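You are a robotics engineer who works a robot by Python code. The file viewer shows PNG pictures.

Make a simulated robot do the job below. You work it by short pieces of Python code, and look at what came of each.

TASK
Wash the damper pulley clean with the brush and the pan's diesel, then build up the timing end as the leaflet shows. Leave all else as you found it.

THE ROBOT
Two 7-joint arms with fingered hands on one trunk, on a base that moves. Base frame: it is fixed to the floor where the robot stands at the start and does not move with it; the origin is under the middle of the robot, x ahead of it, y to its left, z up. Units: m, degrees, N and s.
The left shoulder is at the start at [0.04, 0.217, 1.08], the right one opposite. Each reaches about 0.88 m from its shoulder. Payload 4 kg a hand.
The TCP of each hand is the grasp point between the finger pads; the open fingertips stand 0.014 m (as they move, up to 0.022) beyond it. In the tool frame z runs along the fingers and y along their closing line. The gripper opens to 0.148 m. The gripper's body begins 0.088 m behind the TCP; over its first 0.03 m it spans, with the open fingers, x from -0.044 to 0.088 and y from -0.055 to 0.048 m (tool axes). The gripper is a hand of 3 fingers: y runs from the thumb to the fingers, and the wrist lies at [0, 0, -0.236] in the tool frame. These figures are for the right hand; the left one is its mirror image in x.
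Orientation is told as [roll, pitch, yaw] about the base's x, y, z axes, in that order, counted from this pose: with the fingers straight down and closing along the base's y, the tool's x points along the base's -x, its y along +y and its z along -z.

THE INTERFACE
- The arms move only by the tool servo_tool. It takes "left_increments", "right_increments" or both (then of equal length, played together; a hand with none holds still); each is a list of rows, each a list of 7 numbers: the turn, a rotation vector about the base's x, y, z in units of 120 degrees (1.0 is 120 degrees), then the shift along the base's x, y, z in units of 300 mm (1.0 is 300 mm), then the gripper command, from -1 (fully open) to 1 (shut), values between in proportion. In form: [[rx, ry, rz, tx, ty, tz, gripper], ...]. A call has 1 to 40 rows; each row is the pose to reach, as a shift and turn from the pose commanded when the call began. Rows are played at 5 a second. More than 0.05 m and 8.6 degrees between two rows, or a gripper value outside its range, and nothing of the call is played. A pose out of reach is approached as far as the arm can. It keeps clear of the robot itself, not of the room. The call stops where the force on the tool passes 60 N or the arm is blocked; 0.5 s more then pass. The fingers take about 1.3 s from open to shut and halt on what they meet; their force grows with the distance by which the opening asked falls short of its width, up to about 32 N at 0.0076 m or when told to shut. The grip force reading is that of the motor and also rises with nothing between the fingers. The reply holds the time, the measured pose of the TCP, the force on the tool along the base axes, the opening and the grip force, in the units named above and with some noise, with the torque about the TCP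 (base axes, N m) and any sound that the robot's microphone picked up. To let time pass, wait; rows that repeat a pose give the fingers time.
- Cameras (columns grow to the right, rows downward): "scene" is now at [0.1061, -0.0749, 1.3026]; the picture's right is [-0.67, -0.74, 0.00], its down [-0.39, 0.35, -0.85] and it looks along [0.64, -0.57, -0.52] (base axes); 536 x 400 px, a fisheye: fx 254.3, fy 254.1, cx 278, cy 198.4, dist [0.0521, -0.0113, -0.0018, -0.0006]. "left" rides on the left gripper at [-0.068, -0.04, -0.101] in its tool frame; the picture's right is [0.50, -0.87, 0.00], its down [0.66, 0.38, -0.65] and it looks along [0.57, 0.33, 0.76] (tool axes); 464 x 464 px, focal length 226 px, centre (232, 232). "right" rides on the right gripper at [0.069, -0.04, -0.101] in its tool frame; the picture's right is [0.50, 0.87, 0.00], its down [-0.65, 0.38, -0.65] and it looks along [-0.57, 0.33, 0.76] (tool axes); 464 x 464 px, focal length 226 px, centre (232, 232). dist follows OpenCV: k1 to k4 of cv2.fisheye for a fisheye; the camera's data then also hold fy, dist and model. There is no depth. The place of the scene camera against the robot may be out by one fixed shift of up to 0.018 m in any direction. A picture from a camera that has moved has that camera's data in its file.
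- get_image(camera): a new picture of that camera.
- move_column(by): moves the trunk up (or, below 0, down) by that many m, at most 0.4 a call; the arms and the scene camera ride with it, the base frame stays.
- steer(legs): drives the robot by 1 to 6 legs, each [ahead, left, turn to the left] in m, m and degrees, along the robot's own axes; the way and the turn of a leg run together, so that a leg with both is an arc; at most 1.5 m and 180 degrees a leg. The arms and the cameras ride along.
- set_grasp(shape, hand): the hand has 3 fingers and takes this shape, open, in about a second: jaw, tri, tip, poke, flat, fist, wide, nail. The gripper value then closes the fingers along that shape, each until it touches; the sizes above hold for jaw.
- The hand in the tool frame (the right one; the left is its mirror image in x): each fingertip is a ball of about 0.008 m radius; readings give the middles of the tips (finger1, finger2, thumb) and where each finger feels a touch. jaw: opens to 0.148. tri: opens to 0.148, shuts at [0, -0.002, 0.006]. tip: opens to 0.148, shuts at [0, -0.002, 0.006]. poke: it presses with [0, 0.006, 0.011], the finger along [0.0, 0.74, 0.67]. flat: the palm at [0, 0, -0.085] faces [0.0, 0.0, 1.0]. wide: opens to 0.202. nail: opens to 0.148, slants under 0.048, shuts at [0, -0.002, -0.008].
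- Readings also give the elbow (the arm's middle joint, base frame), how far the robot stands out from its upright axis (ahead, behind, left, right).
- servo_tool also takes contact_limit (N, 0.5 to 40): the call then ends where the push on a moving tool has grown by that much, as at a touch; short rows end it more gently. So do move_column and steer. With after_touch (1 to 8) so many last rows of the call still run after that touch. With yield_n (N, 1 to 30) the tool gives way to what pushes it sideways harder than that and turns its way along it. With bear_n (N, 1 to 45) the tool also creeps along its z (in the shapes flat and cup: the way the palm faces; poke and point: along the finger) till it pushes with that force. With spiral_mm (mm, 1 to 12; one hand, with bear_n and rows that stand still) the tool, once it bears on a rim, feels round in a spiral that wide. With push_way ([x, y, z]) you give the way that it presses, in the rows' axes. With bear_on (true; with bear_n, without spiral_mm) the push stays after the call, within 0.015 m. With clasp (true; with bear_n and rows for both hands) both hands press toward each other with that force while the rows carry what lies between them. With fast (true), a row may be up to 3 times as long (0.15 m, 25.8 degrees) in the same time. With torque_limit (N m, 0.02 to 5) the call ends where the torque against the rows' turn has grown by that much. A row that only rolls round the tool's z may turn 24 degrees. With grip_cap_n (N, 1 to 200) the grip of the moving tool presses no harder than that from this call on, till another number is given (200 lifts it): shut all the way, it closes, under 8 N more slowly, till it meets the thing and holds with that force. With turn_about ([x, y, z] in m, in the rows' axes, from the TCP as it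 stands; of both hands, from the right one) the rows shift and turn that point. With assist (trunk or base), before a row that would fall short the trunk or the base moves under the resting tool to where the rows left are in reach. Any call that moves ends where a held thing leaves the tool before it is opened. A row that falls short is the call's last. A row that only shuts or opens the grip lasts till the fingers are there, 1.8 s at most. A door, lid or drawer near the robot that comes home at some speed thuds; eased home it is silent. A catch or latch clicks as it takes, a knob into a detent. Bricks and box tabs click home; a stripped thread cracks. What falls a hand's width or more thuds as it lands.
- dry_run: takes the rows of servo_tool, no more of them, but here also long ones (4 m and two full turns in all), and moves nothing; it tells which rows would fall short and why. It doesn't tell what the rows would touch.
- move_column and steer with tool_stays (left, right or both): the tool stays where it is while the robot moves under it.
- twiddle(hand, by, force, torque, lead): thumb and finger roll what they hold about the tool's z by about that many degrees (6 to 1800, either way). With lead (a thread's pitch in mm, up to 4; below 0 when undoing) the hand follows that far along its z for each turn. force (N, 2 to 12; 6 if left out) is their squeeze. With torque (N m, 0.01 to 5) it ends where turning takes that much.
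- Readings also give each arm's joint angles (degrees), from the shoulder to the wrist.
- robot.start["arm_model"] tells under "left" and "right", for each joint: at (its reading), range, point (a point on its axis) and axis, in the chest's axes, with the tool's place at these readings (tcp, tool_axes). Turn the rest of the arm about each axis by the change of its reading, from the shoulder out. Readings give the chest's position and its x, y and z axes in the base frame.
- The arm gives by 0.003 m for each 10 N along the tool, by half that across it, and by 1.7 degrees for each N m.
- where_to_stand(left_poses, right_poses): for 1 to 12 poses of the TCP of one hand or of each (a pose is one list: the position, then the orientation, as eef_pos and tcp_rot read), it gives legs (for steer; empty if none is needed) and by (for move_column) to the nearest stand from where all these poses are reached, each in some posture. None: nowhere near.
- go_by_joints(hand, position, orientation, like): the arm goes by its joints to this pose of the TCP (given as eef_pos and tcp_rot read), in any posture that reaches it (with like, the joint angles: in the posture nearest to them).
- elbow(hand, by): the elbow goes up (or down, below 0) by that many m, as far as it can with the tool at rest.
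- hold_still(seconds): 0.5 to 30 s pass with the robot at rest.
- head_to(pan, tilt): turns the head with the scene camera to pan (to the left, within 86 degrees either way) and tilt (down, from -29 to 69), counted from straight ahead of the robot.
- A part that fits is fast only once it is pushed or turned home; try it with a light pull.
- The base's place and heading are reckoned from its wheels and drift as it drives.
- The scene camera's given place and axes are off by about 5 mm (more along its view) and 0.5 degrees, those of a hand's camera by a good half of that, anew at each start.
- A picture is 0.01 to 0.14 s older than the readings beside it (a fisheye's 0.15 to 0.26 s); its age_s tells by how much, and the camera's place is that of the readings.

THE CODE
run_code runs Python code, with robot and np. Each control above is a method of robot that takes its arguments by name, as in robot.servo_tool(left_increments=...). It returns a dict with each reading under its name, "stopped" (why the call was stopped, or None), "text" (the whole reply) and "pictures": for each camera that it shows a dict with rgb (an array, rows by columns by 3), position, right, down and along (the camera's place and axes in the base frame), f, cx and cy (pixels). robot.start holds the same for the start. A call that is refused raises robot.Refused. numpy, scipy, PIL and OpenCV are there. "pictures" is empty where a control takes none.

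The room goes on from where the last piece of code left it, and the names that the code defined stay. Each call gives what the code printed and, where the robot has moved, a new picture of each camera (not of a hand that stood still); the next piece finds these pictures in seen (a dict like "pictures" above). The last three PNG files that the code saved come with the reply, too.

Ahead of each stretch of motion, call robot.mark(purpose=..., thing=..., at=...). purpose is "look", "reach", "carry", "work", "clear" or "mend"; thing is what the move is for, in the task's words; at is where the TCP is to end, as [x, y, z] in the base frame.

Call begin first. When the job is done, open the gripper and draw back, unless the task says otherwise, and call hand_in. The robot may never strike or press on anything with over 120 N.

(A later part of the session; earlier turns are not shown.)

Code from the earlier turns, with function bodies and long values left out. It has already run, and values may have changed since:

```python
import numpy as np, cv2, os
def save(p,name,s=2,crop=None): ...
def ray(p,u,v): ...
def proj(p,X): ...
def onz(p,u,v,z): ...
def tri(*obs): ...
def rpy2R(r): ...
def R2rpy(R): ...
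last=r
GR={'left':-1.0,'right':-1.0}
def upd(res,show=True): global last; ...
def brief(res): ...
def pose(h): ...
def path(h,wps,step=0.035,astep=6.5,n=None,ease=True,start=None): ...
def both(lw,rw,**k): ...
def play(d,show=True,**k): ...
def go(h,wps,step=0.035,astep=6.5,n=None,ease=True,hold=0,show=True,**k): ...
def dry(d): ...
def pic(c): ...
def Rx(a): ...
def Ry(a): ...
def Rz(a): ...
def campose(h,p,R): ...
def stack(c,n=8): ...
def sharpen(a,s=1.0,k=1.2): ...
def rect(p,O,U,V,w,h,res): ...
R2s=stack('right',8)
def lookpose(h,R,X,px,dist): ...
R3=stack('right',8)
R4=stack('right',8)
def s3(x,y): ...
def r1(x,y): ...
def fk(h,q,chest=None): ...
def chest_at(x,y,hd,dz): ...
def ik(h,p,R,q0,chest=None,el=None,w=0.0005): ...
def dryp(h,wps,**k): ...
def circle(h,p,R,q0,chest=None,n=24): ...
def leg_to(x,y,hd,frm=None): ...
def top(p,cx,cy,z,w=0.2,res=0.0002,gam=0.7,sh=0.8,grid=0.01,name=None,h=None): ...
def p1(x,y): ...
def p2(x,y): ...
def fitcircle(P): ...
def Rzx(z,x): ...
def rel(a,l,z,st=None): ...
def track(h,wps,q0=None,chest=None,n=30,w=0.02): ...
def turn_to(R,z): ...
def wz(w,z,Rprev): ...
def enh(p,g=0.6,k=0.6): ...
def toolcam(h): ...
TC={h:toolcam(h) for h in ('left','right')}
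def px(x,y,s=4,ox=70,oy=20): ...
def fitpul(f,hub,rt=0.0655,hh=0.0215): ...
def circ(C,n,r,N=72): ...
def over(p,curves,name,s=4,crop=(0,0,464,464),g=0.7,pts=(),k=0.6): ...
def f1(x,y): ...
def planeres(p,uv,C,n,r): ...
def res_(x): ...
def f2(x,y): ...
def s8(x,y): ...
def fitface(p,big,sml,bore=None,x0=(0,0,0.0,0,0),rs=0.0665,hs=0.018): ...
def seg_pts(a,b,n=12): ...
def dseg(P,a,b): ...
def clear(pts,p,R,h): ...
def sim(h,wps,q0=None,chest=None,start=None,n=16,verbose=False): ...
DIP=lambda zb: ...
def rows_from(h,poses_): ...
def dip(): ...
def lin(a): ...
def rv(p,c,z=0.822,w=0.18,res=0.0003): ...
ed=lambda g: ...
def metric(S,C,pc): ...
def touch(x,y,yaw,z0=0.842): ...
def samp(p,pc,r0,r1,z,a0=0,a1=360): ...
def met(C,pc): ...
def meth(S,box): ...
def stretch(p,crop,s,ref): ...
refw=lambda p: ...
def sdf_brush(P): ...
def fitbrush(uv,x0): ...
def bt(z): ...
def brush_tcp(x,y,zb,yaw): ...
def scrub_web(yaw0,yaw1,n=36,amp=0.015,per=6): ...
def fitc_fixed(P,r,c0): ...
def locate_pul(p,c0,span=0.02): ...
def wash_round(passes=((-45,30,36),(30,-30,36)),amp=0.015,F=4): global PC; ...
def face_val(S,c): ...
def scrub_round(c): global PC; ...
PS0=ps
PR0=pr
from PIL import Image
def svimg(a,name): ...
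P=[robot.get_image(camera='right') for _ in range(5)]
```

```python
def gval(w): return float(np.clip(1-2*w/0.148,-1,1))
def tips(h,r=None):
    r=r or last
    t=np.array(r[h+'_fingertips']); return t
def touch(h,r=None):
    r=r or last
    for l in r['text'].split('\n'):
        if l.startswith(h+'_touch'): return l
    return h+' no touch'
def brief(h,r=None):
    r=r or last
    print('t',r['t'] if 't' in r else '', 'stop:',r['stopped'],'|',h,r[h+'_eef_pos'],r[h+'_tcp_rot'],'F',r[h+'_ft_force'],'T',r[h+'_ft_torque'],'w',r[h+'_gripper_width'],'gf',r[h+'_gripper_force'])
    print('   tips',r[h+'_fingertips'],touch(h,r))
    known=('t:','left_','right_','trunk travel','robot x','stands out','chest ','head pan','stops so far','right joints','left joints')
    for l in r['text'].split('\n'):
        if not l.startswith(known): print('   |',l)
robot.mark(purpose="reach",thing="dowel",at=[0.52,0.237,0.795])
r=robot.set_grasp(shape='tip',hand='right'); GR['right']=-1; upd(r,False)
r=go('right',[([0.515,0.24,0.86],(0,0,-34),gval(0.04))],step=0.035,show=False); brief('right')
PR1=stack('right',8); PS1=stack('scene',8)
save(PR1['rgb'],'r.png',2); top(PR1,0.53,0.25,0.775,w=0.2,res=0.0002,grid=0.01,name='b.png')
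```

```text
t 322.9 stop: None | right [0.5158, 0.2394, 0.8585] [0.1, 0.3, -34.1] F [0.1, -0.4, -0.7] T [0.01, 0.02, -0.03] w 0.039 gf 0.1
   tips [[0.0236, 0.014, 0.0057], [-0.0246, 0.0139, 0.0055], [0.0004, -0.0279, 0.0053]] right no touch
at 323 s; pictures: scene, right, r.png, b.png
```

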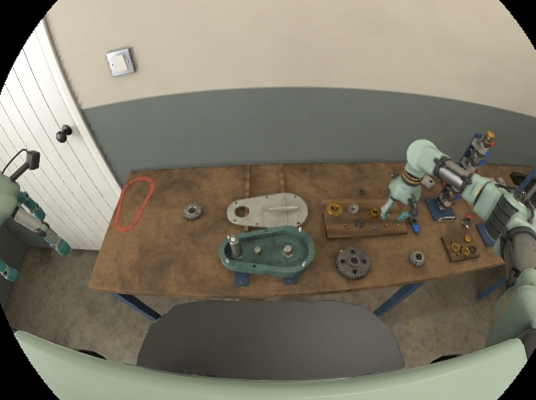

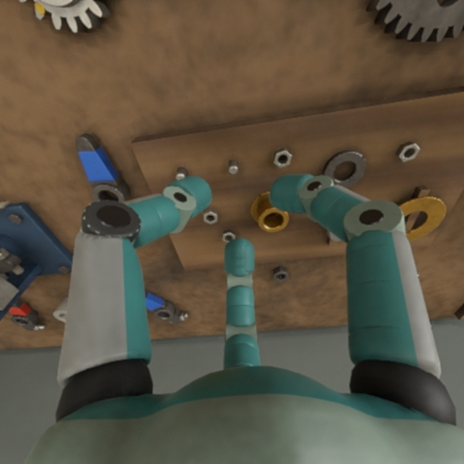

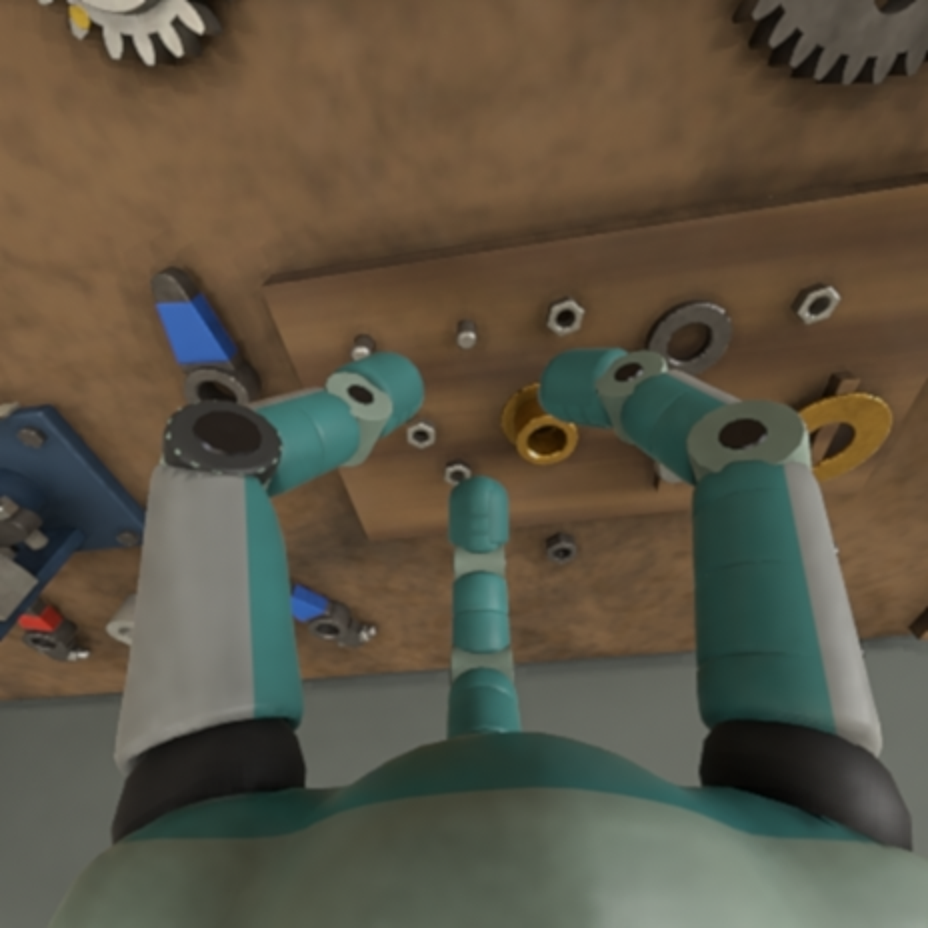

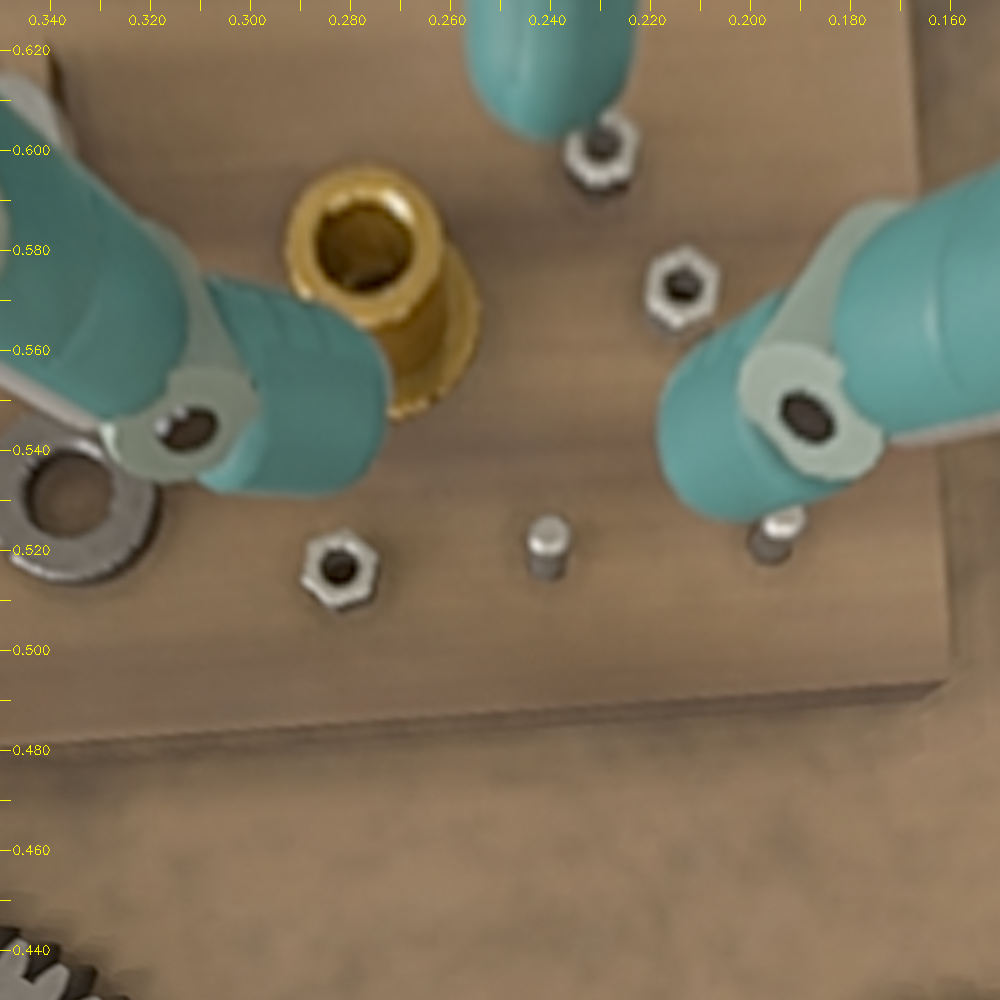

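```python
import cv2
from scipy.optimize import least_squares
from scipy.spatial.transform import Rotation as Rot
CAL={'right':np.zeros(6),'left':np.zeros(6),'scene':np.zeros(6)}
def calp(p,c):
    Rm=np.array([p['right'],p['down'],p['along']],float).T
    U,_,Vt=np.linalg.svd(Rm); Rm=U@Vt
    R2=Rm@Rot.from_rotvec(c[3:6]).as_matrix()
    q=dict(p); q['position']=np.array(p['position'],float)+Rm@c[:3]
    q['right'],q['down'],q['along']=R2[:,0],R2[:,1],R2[:,2]
    return q
def vproj(p,X):
    X=np.atleast_2d(X)-np.array(p['position'])
    x=X@np.array(p['right']); y=X@np.array(p['down']); z=X@np.array(p['along'])
    if 'dist' in p and p.get('dist') is not None:
        r=np.hypot(x,y)+1e-12; th=np.arctan2(r,z); k=p['dist']
        td=th*(1+k[0]*th**2+k[1]*th**4+k[2]*th**6+k[3]*th**8)
        return np.stack([p['f']*td*x/r+p['cx'],p.get('fy',p['f'])*td*y/r+p['cy']],1)
    z=np.where(z>1e-4,z,1e-4)
    return np.stack([p['f']*x/z+p['cx'],p['f']*y/z+p['cy']],1)
def vray(p,uv):
    uv=np.atleast_2d(np.array(uv,float))
    x=(uv[:,0]-p['cx'])/p['f']; y=(uv[:,1]-p['cy'])/p.get('fy',p['f'])
    if 'dist' in p and p.get('dist') is not None:
        td=np.hypot(x,y)+1e-12; th=td.copy(); k=p['dist']
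        for _ in range(12): th=td/(1+k[0]*th**2+k[1]*th**4+k[2]*th**6+k[3]*th**8)
        d=np.stack([np.sin(th)*x/td,np.sin(th)*y/td,np.cos(th)],1)
    else: d=np.stack([x,y,np.ones_like(x)],1)
    return d@np.array([p['right'],p['down'],p['along']])
def vonz(p,uv,z):
    d=vray(p,uv); o=np.array(p['position']); return o+d*((z-o[2])/d[:,2])[:,None]
X=np.array([0.52,0.24,0.78]); print(proj(PR1,X), vproj(PR1,X), proj(PS1,X), vproj(PS1,X))
print(onz(PR1,200,200,0.76), vonz(PR1,[200,200],0.76))
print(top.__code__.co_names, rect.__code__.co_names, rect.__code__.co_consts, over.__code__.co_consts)
```

```text
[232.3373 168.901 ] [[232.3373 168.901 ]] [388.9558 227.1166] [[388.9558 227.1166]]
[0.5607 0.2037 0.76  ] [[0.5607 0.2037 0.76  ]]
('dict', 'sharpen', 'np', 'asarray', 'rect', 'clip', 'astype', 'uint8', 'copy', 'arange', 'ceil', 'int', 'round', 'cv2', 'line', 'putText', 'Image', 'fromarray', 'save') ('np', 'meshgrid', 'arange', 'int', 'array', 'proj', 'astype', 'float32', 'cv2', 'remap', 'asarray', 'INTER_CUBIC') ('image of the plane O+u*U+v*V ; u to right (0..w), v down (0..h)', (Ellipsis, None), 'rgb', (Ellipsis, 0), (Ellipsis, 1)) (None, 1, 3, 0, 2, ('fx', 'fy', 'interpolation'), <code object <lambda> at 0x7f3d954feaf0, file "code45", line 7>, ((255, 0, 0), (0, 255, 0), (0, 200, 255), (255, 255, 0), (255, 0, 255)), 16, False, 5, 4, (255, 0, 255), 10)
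at 323 s; pictures: none, as the robot has not moved
```

```python
def rectz(p,x0,x1,y0,y1,z,res):
    xs=np.arange(x1,x0,-res); ys=np.arange(y1,y0,-res)
    XX,YY=np.meshgrid(xs,ys,indexing='ij')
    uv=vproj(p,np.stack([XX.ravel(),YY.ravel(),np.full(XX.size,z)],1)).reshape(len(xs),len(ys),2).astype(np.float32)
    im=cv2.remap(np.asarray(p['rgb'],np.float32),uv[...,0],uv[...,1],cv2.INTER_CUBIC,borderValue=0)
    H,W=p['rgb'].shape[:2]
    ok=(uv[...,0]>2)&(uv[...,0]<W-3)&(uv[...,1]>2)&(uv[...,1]<H-3)
    return im,ok,xs,ys
def woodmask(im):
    s=im.sum(2)+1e-3; r=im[...,0]/s; g=im[...,1]/s; b=im[...,2]/s
    return (r>0.385)&(r<0.49)&(g>0.30)&(g<0.355)&(b>0.185)&(s>120)
def matchbench(pA,pB,cA,cB,reg,z=0.76,res=0.0008,ps=40,sr=12,excl=(),thr=0.8):
    A,B=calp(pA,cA),calp(pB,cB)
    a,oa,xs,ys=rectz(A,*reg,z,res); b,ob,_,_=rectz(B,*reg,z,res)
    ma=oa&woodmask(a); mb=ob&woodmask(b)
    XX,YY=np.meshgrid(xs,ys,indexing='ij')
    for (x0,x1,y0,y1) in excl:
        m=(XX>x0)&(XX<x1)&(YY>y0)&(YY<y1); ma&=~m; mb&=~m
    def hp(im):
        g=np.log(im.mean(2).clip(5,None)).astype(np.float32); return cv2.GaussianBlur(g,(0,0),1.8)-cv2.GaussianBlur(g,(0,0),7)
    ha,hb=hp(a),hp(b); out=[]
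    k=np.ones((13,13),np.uint8); ma=cv2.erode(ma.astype(np.uint8),k)>0; mb=cv2.erode(mb.astype(np.uint8),k)>0
    for i in range(sr,len(xs)-ps-sr,ps//2):
        for j in range(sr,len(ys)-ps-sr,ps//2):
            if not(ma[i:i+ps,j:j+ps].all() and mb[i:i+ps,j:j+ps].all()): continue
            c=cv2.matchTemplate(hb[i-sr:i+ps+sr,j-sr:j+ps+sr],ha[i:i+ps,j:j+ps],cv2.TM_CCOEFF_NORMED)
            m,n=np.unravel_index(c.argmax(),c.shape)
            if c[m,n]<thr or m in(0,2*sr) or n in(0,2*sr): continue
            w=c[m-1:m+2,n-1:n+2]; g=np.array([(w[2,1]-w[0,1])/2,(w[1,2]-w[1,0])/2])
            H=np.array([[w[2,1]-2*w[1,1]+w[0,1],(w[2,2]-w[2,0]-w[0,2]+w[0,0])/4],[0,w[1,2]-2*w[1,1]+w[1,0]]]); H[1,0]=H[0,1]
            if np.linalg.eigvalsh(H).max()>-0.004: continue
            d=-np.linalg.solve(H,g)+[m-sr,n-sr]
            Xa=np.array([xs[0]-(i+ps/2-.5)*res,ys[0]-(j+ps/2-.5)*res,z]); Xb=Xa-np.array([d[0]*res,d[1]*res,0])
            out.append(np.r_[vproj(A,Xa)[0],vproj(B,Xb)[0],Xa[:2],(Xb-Xa)[:2],c[m,n]])
    return np.array(out).reshape(-1,9)
EXC=[(0.47,0.66,0.15,0.46)]
m01=matchbench(PR0,PR1,CAL['right'],CAL['right'],(0.3,0.88,-0.1,0.6),excl=EXC,thr=0.7)
print(len(m01)); print(np.round(m01[:,4:]*[1,1,1000,1000,1],3))
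```

```text
25
[[ 0.839  0.111 -5.526  3.678  0.97 ]
 [ 0.839  0.095 -5.276  3.536  0.974]
 [ 0.823  0.175 -5.238  2.94   0.981]
 [ 0.823  0.159 -5.198  3.271  0.978]
 [ 0.807  0.175 -5.184  3.049  0.981]
 [ 0.791  0.175 -5.06   3.135  0.979]
 [ 0.775  0.175 -4.945  3.096  0.971]
 [ 0.759  0.175 -4.908  3.089  0.967]
 [ 0.743  0.175 -4.81   3.077  0.982]
 [ 0.743  0.159 -4.881  3.158  0.968]
 [ 0.727  0.287 -4.545  1.904  0.97 ]
 [ 0.727  0.191 -4.303  2.377  0.938]
 [ 0.727  0.175 -4.491  3.108  0.977]
 [ 0.727  0.159 -4.63   3.228  0.974]
 [ 0.711  0.191 -4.4    2.582  0.954]
 [ 0.711  0.175 -4.136  3.029  0.976]
 [ 0.711  0.159 -4.233  3.231  0.969]
 [ 0.711  0.143 -4.275  3.341  0.952]
 [ 0.695  0.191 -4.38   2.682  0.931]
 [ 0.695  0.175 -4.161  3.131  0.946]
 [ 0.695  0.159 -4.011  3.223  0.968]
 [ 0.695  0.143 -3.957  3.3    0.97 ]
 [ 0.519  0.063 -2.083  4.334  0.945]
 [ 0.455  0.127 -1.312  3.603  0.716]
 [ 0.455  0.111 -1.987  4.512  0.888]]
at 323 s; pictures: none, as the robot has not moved
```

```python
VIEWS={'r0':(PR0,'right'),'r1':(PR1,'right')}
PAIRS={}; PTS={}
def addpair(a,b,reg=(0.3,0.88,-0.1,1.25),**k):
    k.setdefault('excl',EXC); k.setdefault('ps',28)
    m=matchbench(VIEWS[a][0],VIEWS[b][0],CAL[VIEWS[a][1]],CAL[VIEWS[b][1]],reg,**k)
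    if len(m)>80: m=m[np.random.RandomState(0).choice(len(m),80,replace=False)]
    if len(m)>=3: PAIRS[(a,b)]=m
    return len(m)
VC={}
def BA(verbose=True,sv=(0.00025,0.0009),zb0=(0.76,0.002),free=('right','left')):
    names=[n for n in VIEWS if any(n in k for k in PAIRS) or any(n in o for o in PTS.values())]
    cams=sorted(set(VIEWS[n][1] for n in names)); pn=list(PTS)
    X0=[]
    for k in pn:
        o=PTS[k]; X0.append(np.array(tri(*[(calp(VIEWS[n][0],CAL[VIEWS[n][1]]),*uv) for n,uv in o.items()])[0]).ravel()[:3])
    x0=np.r_[np.concatenate([CAL[c] for c in cams]),np.zeros(6*len(names)),zb0[0],np.array(X0).ravel()]
    nc=6*len(cams); nv=6*len(names)
    def cal(x): return {n:calp(VIEWS[n][0],x[6*cams.index(VIEWS[n][1]):][:6]+x[nc+6*i:][:6]) for i,n in enumerate(names)}
    def f(x):
        C=cal(x); zb=x[nc+nv]; R_=[]
        for (a,b),m in PAIRS.items():
            Xa=vonz(C[a],m[:,0:2],zb); Xb=vonz(C[b],m[:,2:4],zb); Xm=(Xa+Xb)/2
            w=1/0.25/np.sqrt(max(1,len(m)/25))
            R_+= [((vproj(C[a],Xm)-m[:,0:2])*w).ravel(),((vproj(C[b],Xm)-m[:,2:4])*w).ravel()]
        for i,k in enumerate(pn):
            for n,uv in PTS[k].items(): R_.append((vproj(C[n],x[nc+nv+1+3*i:][:3])[0]-uv)/0.35)
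        for i,c in enumerate(cams):
            s=(0.003,0.005) if c!='scene' else (0.01,0.009)
            R_.append(x[6*i:6*i+6]/np.repeat(s,3))
        R_.append(x[nc:nc+nv]/np.tile(np.repeat(sv,3),len(names))); R_.append([(zb-zb0[0])/zb0[1]])
        return np.concatenate(R_)
    s=least_squares(f,x0,loss='soft_l1',f_scale=2.0,x_scale=0.001)
    cov=np.linalg.inv(s.jac.T@s.jac); sd=np.sqrt(np.diag(cov)); x=s.x
    for i,c in enumerate(cams):
        CAL[c]=x[6*i:6*i+6].copy()
        if verbose: print(c,'t mm',np.round(CAL[c][:3]*1000,2),'±',np.round(sd[6*i:6*i+3]*1000,2),'r deg',np.round(np.degrees(CAL[c][3:]),2),'±',np.round(np.degrees(sd[6*i+3:6*i+6]),2))
    for i,n in enumerate(names): VC[n]=x[nc+6*i:][:6].copy()
    XP={k:x[nc+nv+1+3*i:][:3] for i,k in enumerate(pn)}
    if verbose:
        print('zb',round(x[nc+nv],4),'±',round(sd[nc+nv],4),'rms',round(np.sqrt(np.mean(s.fun**2)),2),'n',len(s.fun))
        for i,k in enumerate(pn): print('  ',k,np.round(XP[k],4),'±',np.round(sd[nc+nv+1+3*i:][:3]*1000,1))
    return XP
def V(n): return calp(VIEWS[n][0],CAL[VIEWS[n][1]]+VC.get(n,0))
print(addpair('r0','r1',thr=0.75))
print(tri((PR0,200+306/4,40+700/4),(PR1,233,170)))
def zoom(p,pts,name,r=14,s=10,g=0.8):
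    T=[]
    for (u,v) in pts:
        u0,v0=int(round(u)),int(round(v))
        im=np.pad(np.asarray(p['rgb'],np.float32),((r+1,r+1),(r+1,r+1),(0,0)))[v0+1:v0+2*r+2,u0+1:u0+2*r+2]
        im=cv2.resize(im,None,fx=s,fy=s,interpolation=cv2.INTER_CUBIC).clip(0,255); im=(255*(im/255)**g).astype(np.uint8).copy()
        cx,cy=int((u-u0+r+.5)*s),int((v-v0+r+.5)*s)
        cv2.drawMarker(im,(cx,cy),(255,0,255),cv2.MARKER_CROSS,9,1); cv2.putText(im,'%.1f,%.1f'%(u,v),(3,13),0,0.45,(255,255,0),1)
        T.append(im)
    n=min(4,len(T))
    while len(T)%n: T.append(T[0]*0)
    Image.fromarray(np.vstack([np.hstack(T[i:i+n]) for i in range(0,len(T),n)])).save(name)
def c4(x,y,s=4,o=(200,40)): return (o[0]+(x+.5)/s-.5,o[1]+(y+.5)/s-.5)
f0={'nutA':c4(592,398),'nutB':c4(367,619),'nutC':c4(351,786),'nutD':c4(421,789),'dow1':c4(307,701),'dow2':c4(243,774),'bush':c4(459,714),'pnut':c4(646,761)}
f1={k:c4(*v,s=2,o=(0,0)) for k,v in {'nutA':(819,305),'nutB':(566,317),'nutC':(421,436),'nutD':(458,474),'dow1':(466,340),'dow2':(361,353),'bush':(547,439),'pnut':(563,551)}.items()}
zoom(PR0,list(f0.values()),'a.png'); zoom(PR1,list(f1.values()),'b.png')
```

```text
80
(array([0.5161, 0.2409, 0.7916]), [0.0005, 0.0005])
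at 323 s; pictures: a.png, b.png
```

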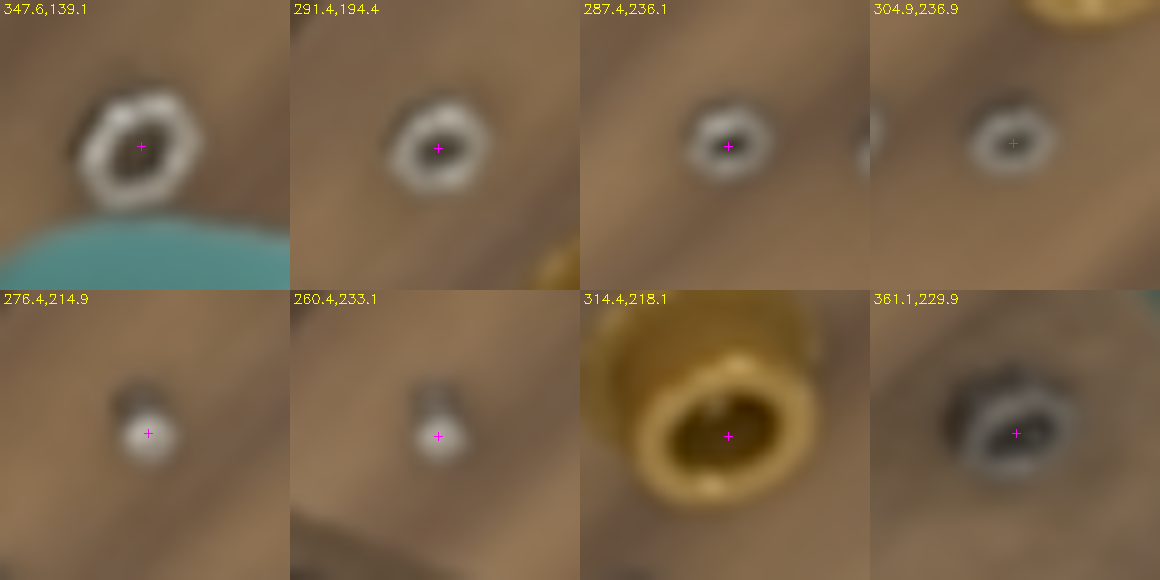

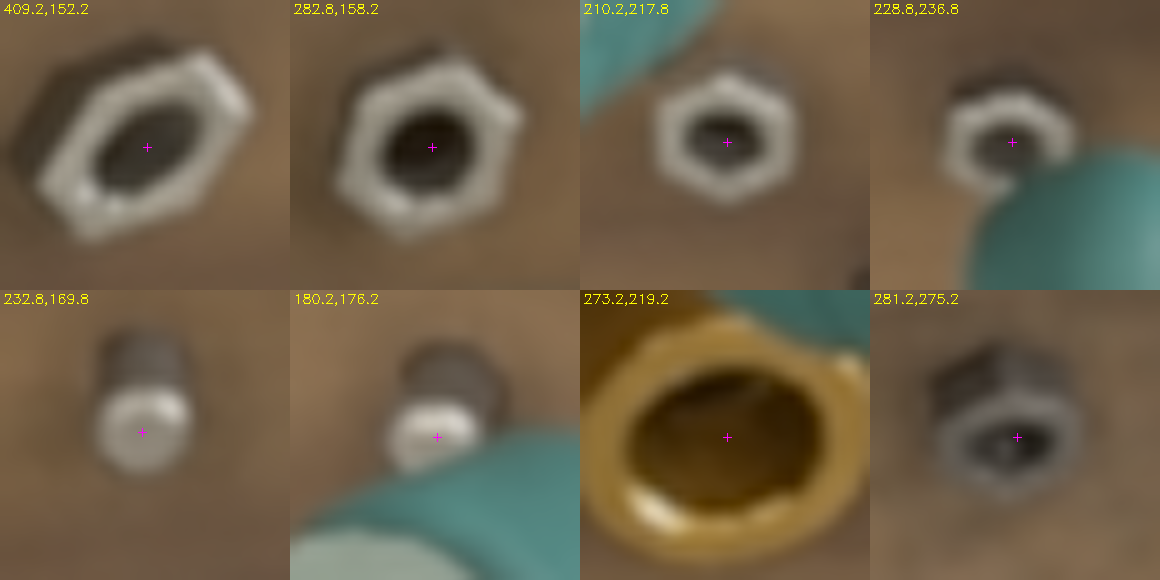

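```python
d0={'nutA':(-.2,.4),'nutB':(0,.1),'nutC':(0,0),'nutD':(0,0),'dow1':(0,.3),'dow2':(.1,.1),'bush':(-.3,-.3),'pnut':(.3,.1)}
d1={'nutA':(0,0),'nutB':(-.3,.3),'nutC':(-.1,-.1),'nutD':(-.2,.2),'dow1':(.2,-.2),'dow2':(-.3,.2),'bush':(-.2,.4),'pnut':(-.9,.5)}
for k in f0: PTS[k]={'r0':np.add(f0[k],d0[k]),'r1':np.add(f1[k],d1[k])}
XP=BA()
print(vproj(V('r1'),pose('right')[0]+pose('right')[1]@np.array([-0.0243,0.014,0.0057])))
```

```text
right t mm [-5.59 -0.03 -4.62] ± [1.36 1.48 1.86] r deg [0.   0.04 0.02] ± [0.11 0.2  0.22]
zb 0.7588 ± 0.0019 rms 0.39 n 371
   nutA [0.5144 0.3791 0.7807] ± [0.8 0.8 2. ]
   nutB [0.512  0.2767 0.7807] ± [1.1 1.1 2.2]
   nutC [0.5669 0.2091 0.7822] ± [2.  1.5 2.7]
   nutD [0.5947 0.2251 0.7814] ± [2.1 1.4 2.6]
   dow1 [0.5166 0.2353 0.7851] ± [1.3 1.3 2.4]
   dow2 [0.519  0.1903 0.7861] ± [1.7 1.7 2.9]
   bush [0.5652 0.2695 0.7938] ± [1.4 1.1 2.2]
   pnut [0.6832 0.2884 0.7672] ± [2.1 1.3 2.3]
[[239.4563 250.2215]]
at 323 s; pictures: none, as the robot has not moved
```

```python
def ovl(p,curves,name,crop,s=8,g=0.75,pts=()):
    u0,v0,u1,v1=crop
    im=np.asarray(p['rgb'],np.float32)[v0:v1,u0:u1]
    im=cv2.resize(im,None,fx=s,fy=s,interpolation=cv2.INTER_CUBIC).clip(0,255); im=(255*(im/255)**g).astype(np.uint8).copy()
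    cols=[(255,0,0),(0,255,0),(0,200,255),(255,255,0),(255,0,255),(255,128,0)]
    for i,c in enumerate(curves):
        uv=(vproj(p,c)-[u0,v0]+.5)*s-.5
        if len(uv)>40:
            for q in uv[::2]: cv2.circle(im,(int(round(q[0])),int(round(q[1]))),1,cols[i%6],-1)
        else: cv2.polylines(im,[np.round(uv*16).astype(np.int32)],False,cols[i%6],1,cv2.LINE_AA,4)
    for X in pts:
        q=(vproj(p,X)[0]-[u0,v0]+.5)*s-.5; cv2.drawMarker(im,(int(q[0]),int(q[1])),(255,0,255),cv2.MARKER_CROSS,9,1)
    st=10 if (u1-u0)<130 else 20 if (u1-u0)<260 else 50
    for u in range((u0//st+1)*st,u1,st):
        x=int((u-u0+.5)*s); cv2.line(im,(x,0),(x,6),(255,255,0),1); cv2.putText(im,str(u),(x-12,18),0,0.38,(255,255,0),1)
    for v in range((v0//st+1)*st,v1,st):
        y=int((v-v0+.5)*s); cv2.line(im,(0,y),(6,y),(255,255,0),1); cv2.putText(im,str(v),(8,y+4),0,0.38,(255,255,0),1)
    if name: Image.fromarray(im).save(name)
    return im
def hc(x,y,z,r,n=72):
    a=np.linspace(0,2*np.pi,n+1); return np.stack([x+r*np.cos(a),y+r*np.sin(a),np.full(n+1,z)],1)
def side(ims,name):
    h=max(i.shape[0] for i in ims); Image.fromarray(np.hstack([np.pad(i,((0,h-i.shape[0]),(0,4),(0,0))) for i in ims])).save(name)
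d=XP['dow1']; n=XP['nutB']
cv=[hc(d[0],d[1],d[2],0.004,36),hc(d[0],d[1],d[2]-0.014,0.004,36),hc(n[0],n[1],n[2],0.0075,36),hc(n[0],n[1],n[2]-0.007,0.0075,36)]
side([ovl(V('r1'),cv,None,(220,140,300,185),12)],'a.png')
side([ovl(V('r0'),cv,None,(255,180,305,240),14)],'b.png')
print(tri((V('r0'),*c4(408,895)),(V('r1'),184.5,268.5)), tri((V('r0'),*c4(148,781)),(V('r1'),132.3,143)))
```

```text
(array([0.6518, 0.1639, 0.7732]), [0.0004, 0.0004]) (array([0.4929, 0.1547, 0.7736]), [0.0003, 0.0003])
at 323 s; pictures: a.png, b.png
```

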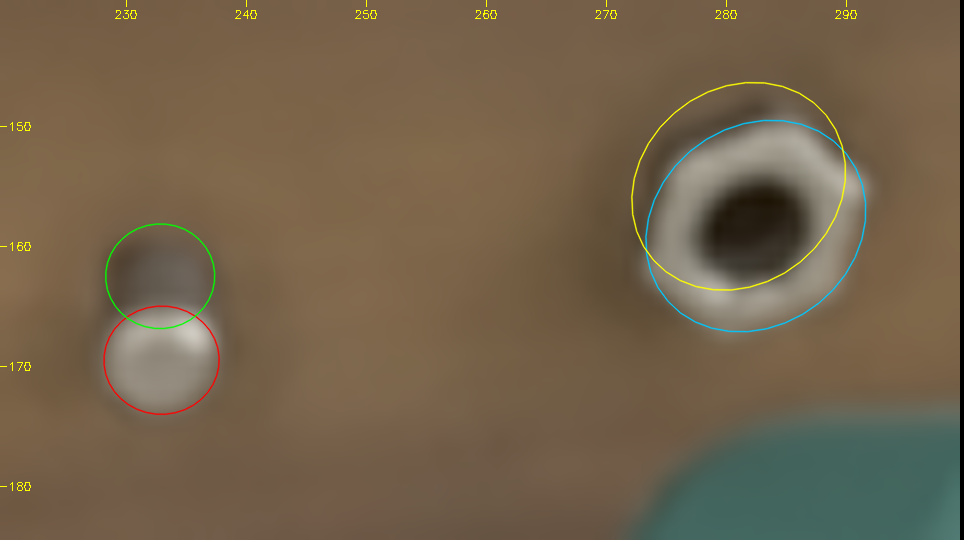

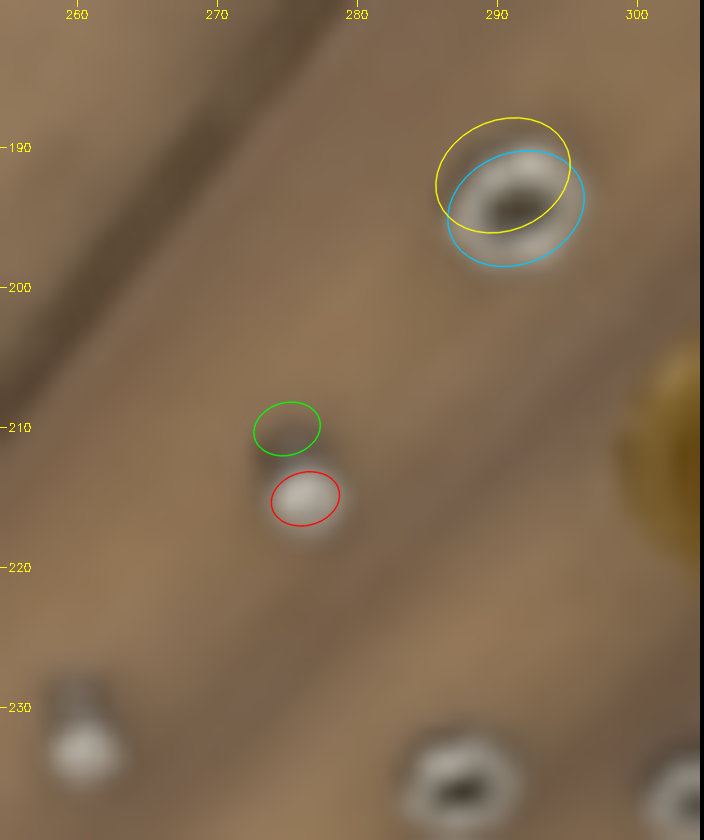

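```python
robot.mark(purpose="reach",thing="dowel",at=[0.5166,0.2353,0.79])
r=go('right',[([0.5166,0.2353,0.804],(0,0,-34),gval(0.020))],step=0.025,show=False); brief('right')
def snap(name,cam='right',n=8):
    p=stack(cam,n); VIEWS[name]=(p,cam); return p
snap('r2')
print(addpair('r1','r2'),addpair('r0','r2'))
ks=['nutA','nutB','dow1','pnut']
zoom(V('r2'),[vproj(V('r2'),XP[k])[0] for k in ks],'a.png',r=18,s=8); save(V('r2')['rgb'],'r.png',2)
```

```text
t 324.4 stop: None | right [0.5156, 0.2353, 0.8023] [-0.2, -0.4, -33.7] F [-0.2, -0.4, 0.4] T [0.0, 0.01, 0.0] w 0.0196 gf 0.1
   tips [[0.0136, 0.0074, 0.0049], [-0.014, 0.0075, 0.0043], [0.0002, -0.0173, 0.0058]] right no touch
80 68
at 324 s; pictures: scene, right, a.png, r.png
```

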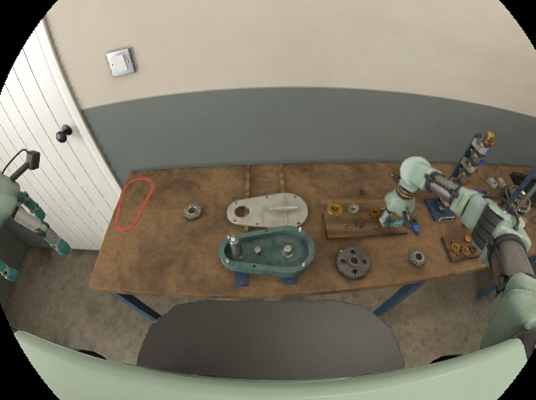

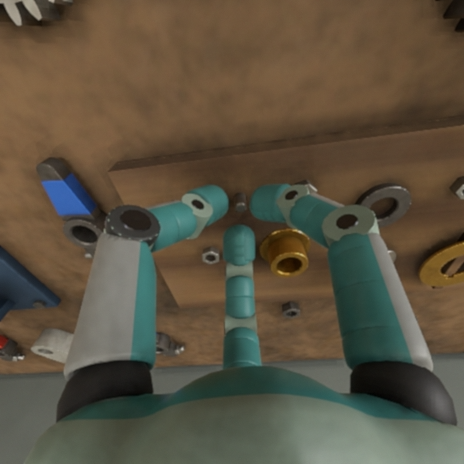

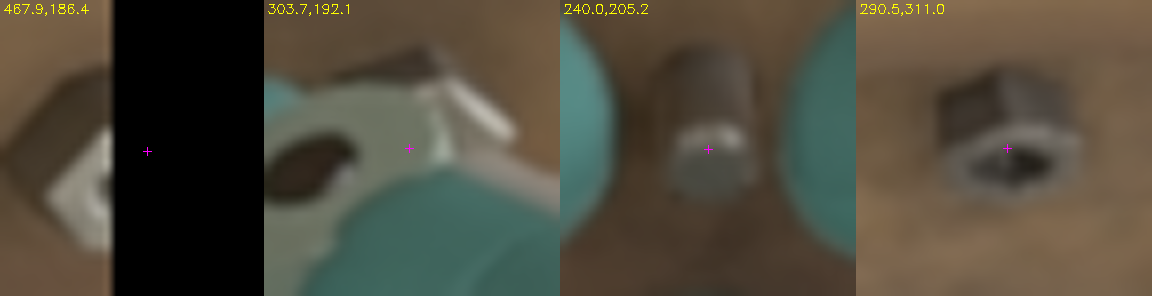

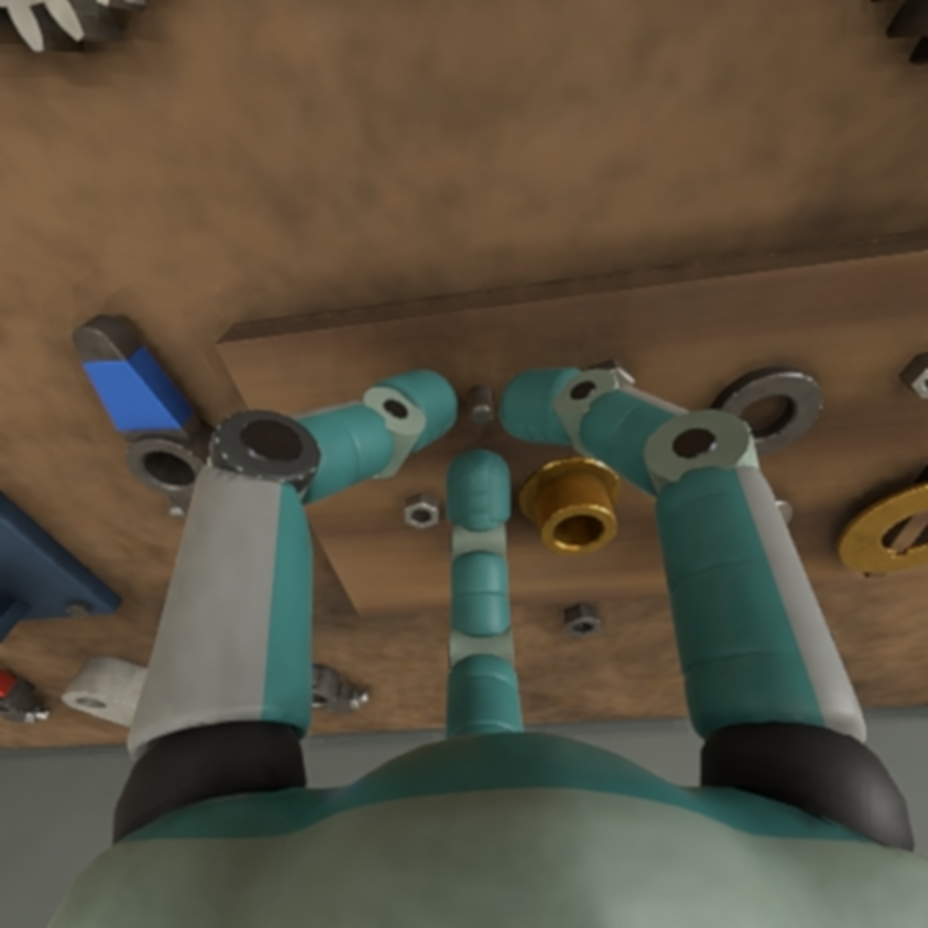

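```python
PTS['dow1']['r2']=np.array([240.3,207.0]); PTS['pnut']['r2']=np.array([290.9,313.0]); PTS['nutC']['r2']=np.array([210.5,257.2]); PTS['bush']['r2']=np.array([289.2,263.8])
XP=BA()
d=XP['dow1']
r=go('right',[([d[0],d[1],0.784],(0,0,-34),gval(0.020))],step=0.004,ease=False,contact_limit=3,show=False); brief('right')
p=stack('right',4); ovl(calp(p,CAL['right']),[hc(*d,0.004,36)],'a.png',(190,170,290,270),8)
```

```text
right t mm [-3.89 -0.63 -2.99] ± [1.   1.38 1.59] r deg [0.11 0.08 0.05] ± [0.08 0.19 0.22]
zb 0.7592 ± 0.0018 rms 0.34 n 977
   nutA [0.5144 0.38   0.781 ] ± [0.7 0.7 1.9]
   nutB [0.512  0.2783 0.781 ] ± [1.  0.8 2.1]
   nutC [0.5671 0.2111 0.7813] ± [1.6 1.1 2.2]
   nutD [0.5941 0.2271 0.7816] ± [2.  1.1 2.6]
   dow1 [0.5164 0.2373 0.7857] ± [1.2 0.9 2.1]
   dow2 [0.5189 0.1926 0.7863] ± [1.7 1.3 2.8]
   bush [0.5648 0.2714 0.7936] ± [1.2 0.9 2. ]
   pnut [0.6813 0.2899 0.7681] ± [1.7 1.1 2. ]
t 326.1 stop: stopped in row 5 (right hand): the force on the tool changed by as much as was asked; the commanded pose now lies on the row's line, as far along as the tool got | right [0.5175, 0.2365, 0.7909] [0.3, 0.1, -34.3] F [-0.4, -0.3, 1.2] T [-0.01, 0.01, -0.03] w 0.0209 gf 0.0
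   tips [[0.0164, 0.0091, 0.0061], [-0.0152, 0.0096, 0.006], [-0.0005, -0.017, 0.0057]] right_touch: [-, -, [-0.0012, -0.0199, 0.0159]]
   | stopped in row 5 (right hand): the force on the tool changed by as much as was asked; the commanded pose now lies on the row's line, as far along as the tool got
at 326 s; pictures: scene, right, a.png
```

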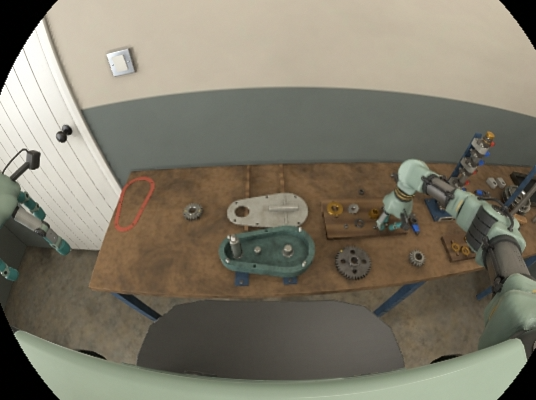

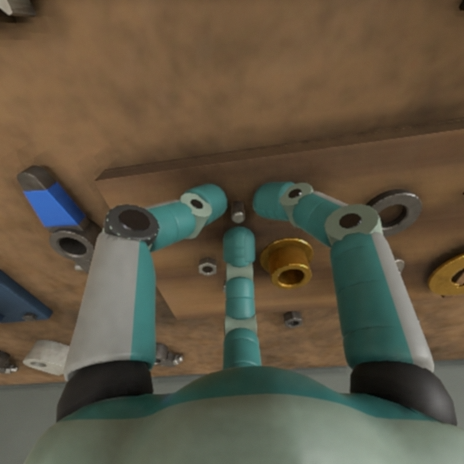

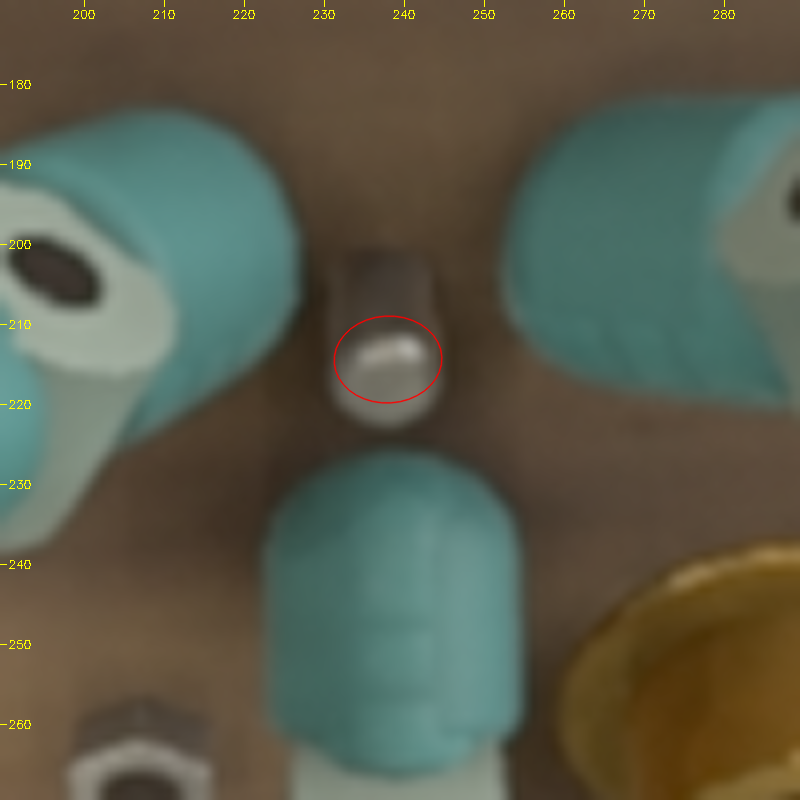

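```python
def grip(h,g,n=1,shift=(0,0,0),**k):
    g0=GR[h]
    rows=[[0,0,0,*(np.array(shift)/0.3),g0+(g-g0)*(i+1)/n] for i in range(n)]
    r=robot.servo_tool(**{h+'_increments':rows},**k); GR[h]=g; upd(r,False); return r
r=grip('right',1.0,shift=(-0.0005,0.0005,0.0003),grip_cap_n=14); brief('right')
p=stack('right',4); ovl(calp(p,CAL['right']),[hc(*d,0.004,36)],'a.png',(190,170,290,270),8)
```

```text
t 326.9 stop: None | right [0.5172, 0.2369, 0.7914] [0.4, 0.1, -34.3] F [-0.3, -0.4, 0.6] T [-0.04, -0.03, 0.03] w 0.0031 gf 5.3
   tips [[0.0097, 0.0047, 0.0071], [-0.0096, 0.0048, 0.007], [0.001, -0.0112, 0.0067]] right_touch: [[0.0043, 0.0022, 0.0092], [-0.0051, 0.0019, 0.0072], [-0.0013, -0.0036, 0.0081]]
at 327 s; pictures: scene, right, a.png
```

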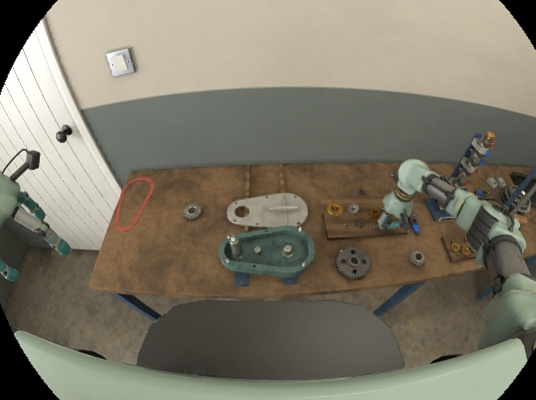

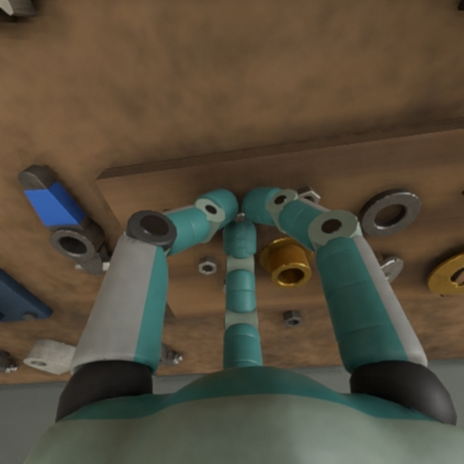

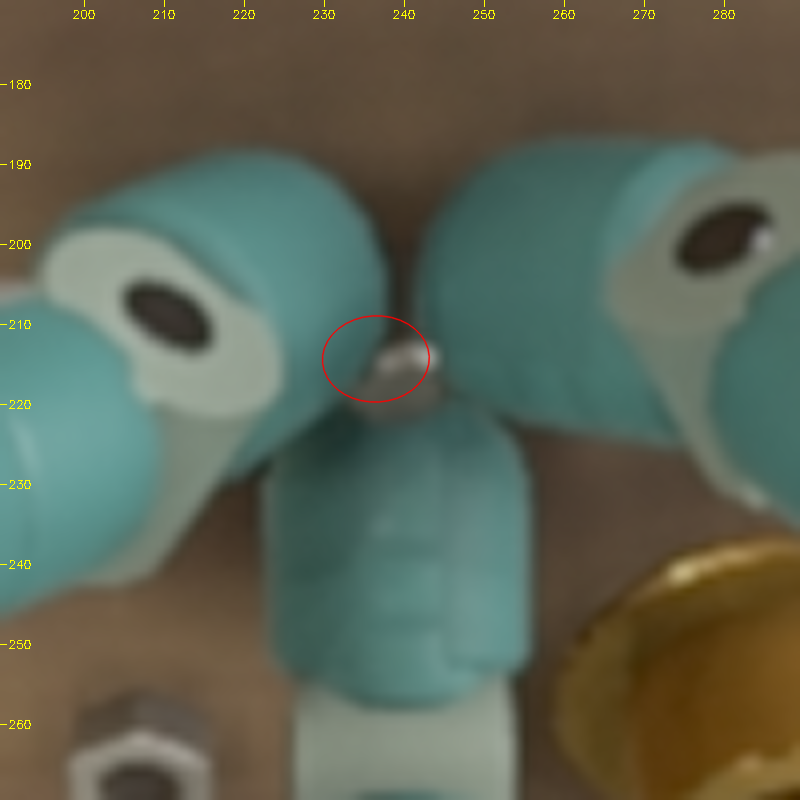

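```python
robot.mark(purpose="carry",thing="dowel",at=[0.372,0.685,0.84])
p0,_=pose('right')
r=go('right',[(p0+[0,0,0.02],None,None),(p0+[0,0,0.045],None,None)],step=0.008,show=False); brief('right')
p=snap('r3'); ovl(V('r3'),[hc(*d,0.004,36)],'a.png',(190,150,290,250),8)
```

```text
t 329.1 stop: None | right [0.5169, 0.2372, 0.8362] [0.4, 0.1, -34.3] F [0.0, 0.2, -0.2] T [-0.01, 0.02, -0.01] w 0.0058 gf 14.1
   tips [[0.0082, 0.004, 0.0044], [-0.0082, 0.005, 0.0045], [0.0, -0.009, 0.0046]] right_touch: [[0.0035, 0.0013, 0.0052], [-0.0027, 0.0024, 0.0048], [-0.0001, -0.0043, 0.0056]]
at 329 s; pictures: scene, right, a.png
```

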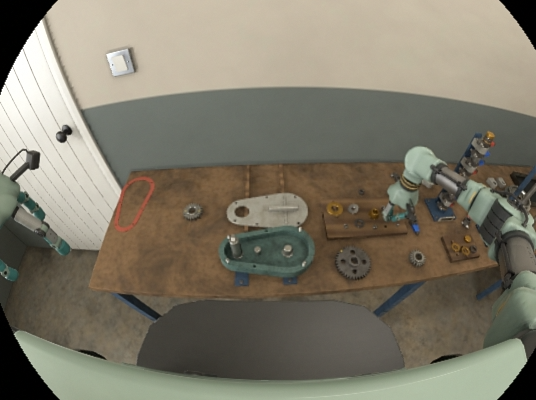

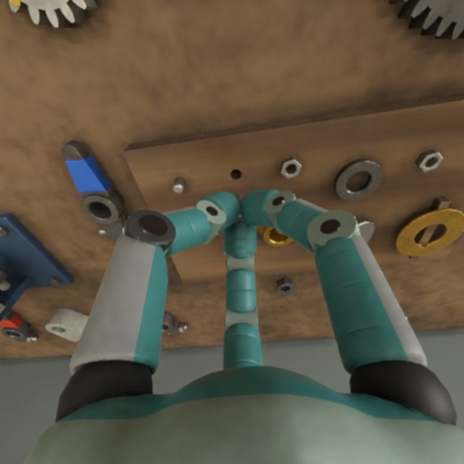

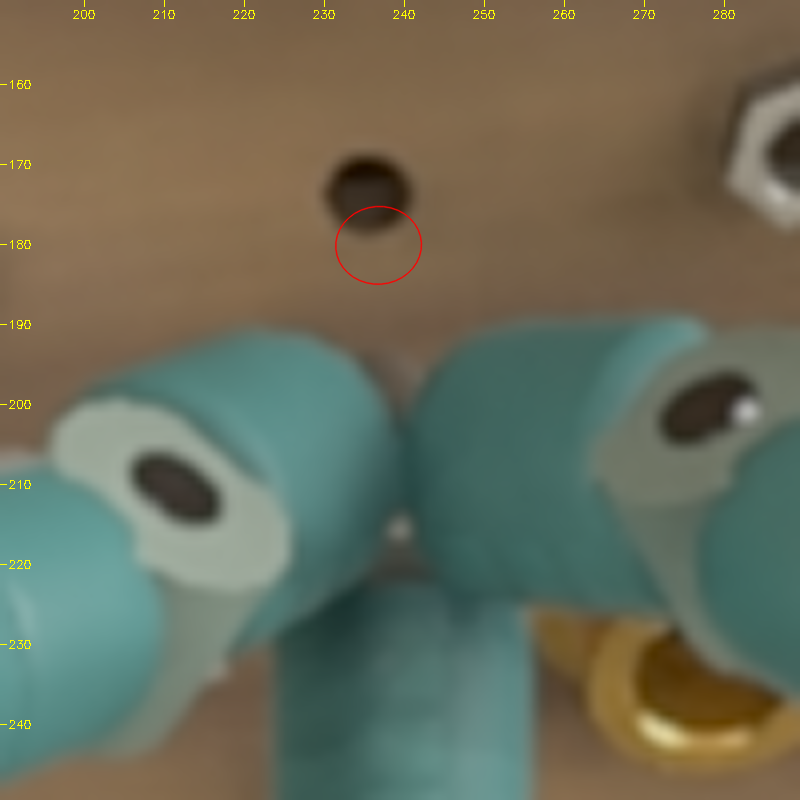

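```python
def toolcam(h):
    p=calp(TC[h],CAL[h]); return p
tc=toolcam('right')
for z in (0.0,0.002,0.004,0.018,0.02,0.022,0.024,0.026): print(z, vproj(tc,[0,0,z]).round(1), vproj(tc,[0.0035,-0.002,z]).round(1))
print(vonz(V('r3'),[235.4,173.8],0.775))
wps=[([0.49,0.33,0.91],None,None),([0.40,0.60,0.935],None,None),([0.368,0.675,0.925],(0,0,-34),None)]
sim('right',wps)
r=go('right',wps,step=0.04,show=False); brief('right')
snap('r4'); save(V('r4')['rgb'],'r.png',2)
```

```text
0.0 [[238.6 223.4]] [[238.8 217.9]]
0.002 [[238.6 221.3]] [[238.7 215.8]]
0.004 [[238.5 219.2]] [[238.7 213.8]]
0.018 [[238.  205.9]] [[238.1 200.6]]
0.02 [[237.9 204.2]] [[238.1 198.9]]
0.022 [[237.9 202.5]] [[238.  197.2]]
0.024 [[237.8 200.8]] [[237.9 195.6]]
0.026 [[237.7 199.2]] [[237.9 193.9]]
[[0.5164 0.2364 0.775 ]]
right end q [  76.    5.  -95.   95.  108. -103.   68.] el [0.35  0.398 1.191] short 0.0 {'leaflet': 0.874, 'post': 0.381, 'pattern': 0.238}
t 333.2 stop: None | right [0.3679, 0.6752, 0.9259] [-0.1, -0.1, -33.8] F [0.1, -0.1, -0.8] T [0.03, -0.01, 0.02] w 0.0058 gf 13.6
   tips [[0.0082, 0.004, 0.0044], [-0.008, 0.0041, 0.005], [0.0, -0.009, 0.0046]] right_touch: [[0.0031, 0.0009, 0.0044], [-0.003, 0.0016, 0.0042], [-0.0004, -0.0038, 0.0054]]
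at 333 s; pictures: scene, right, r.png
```

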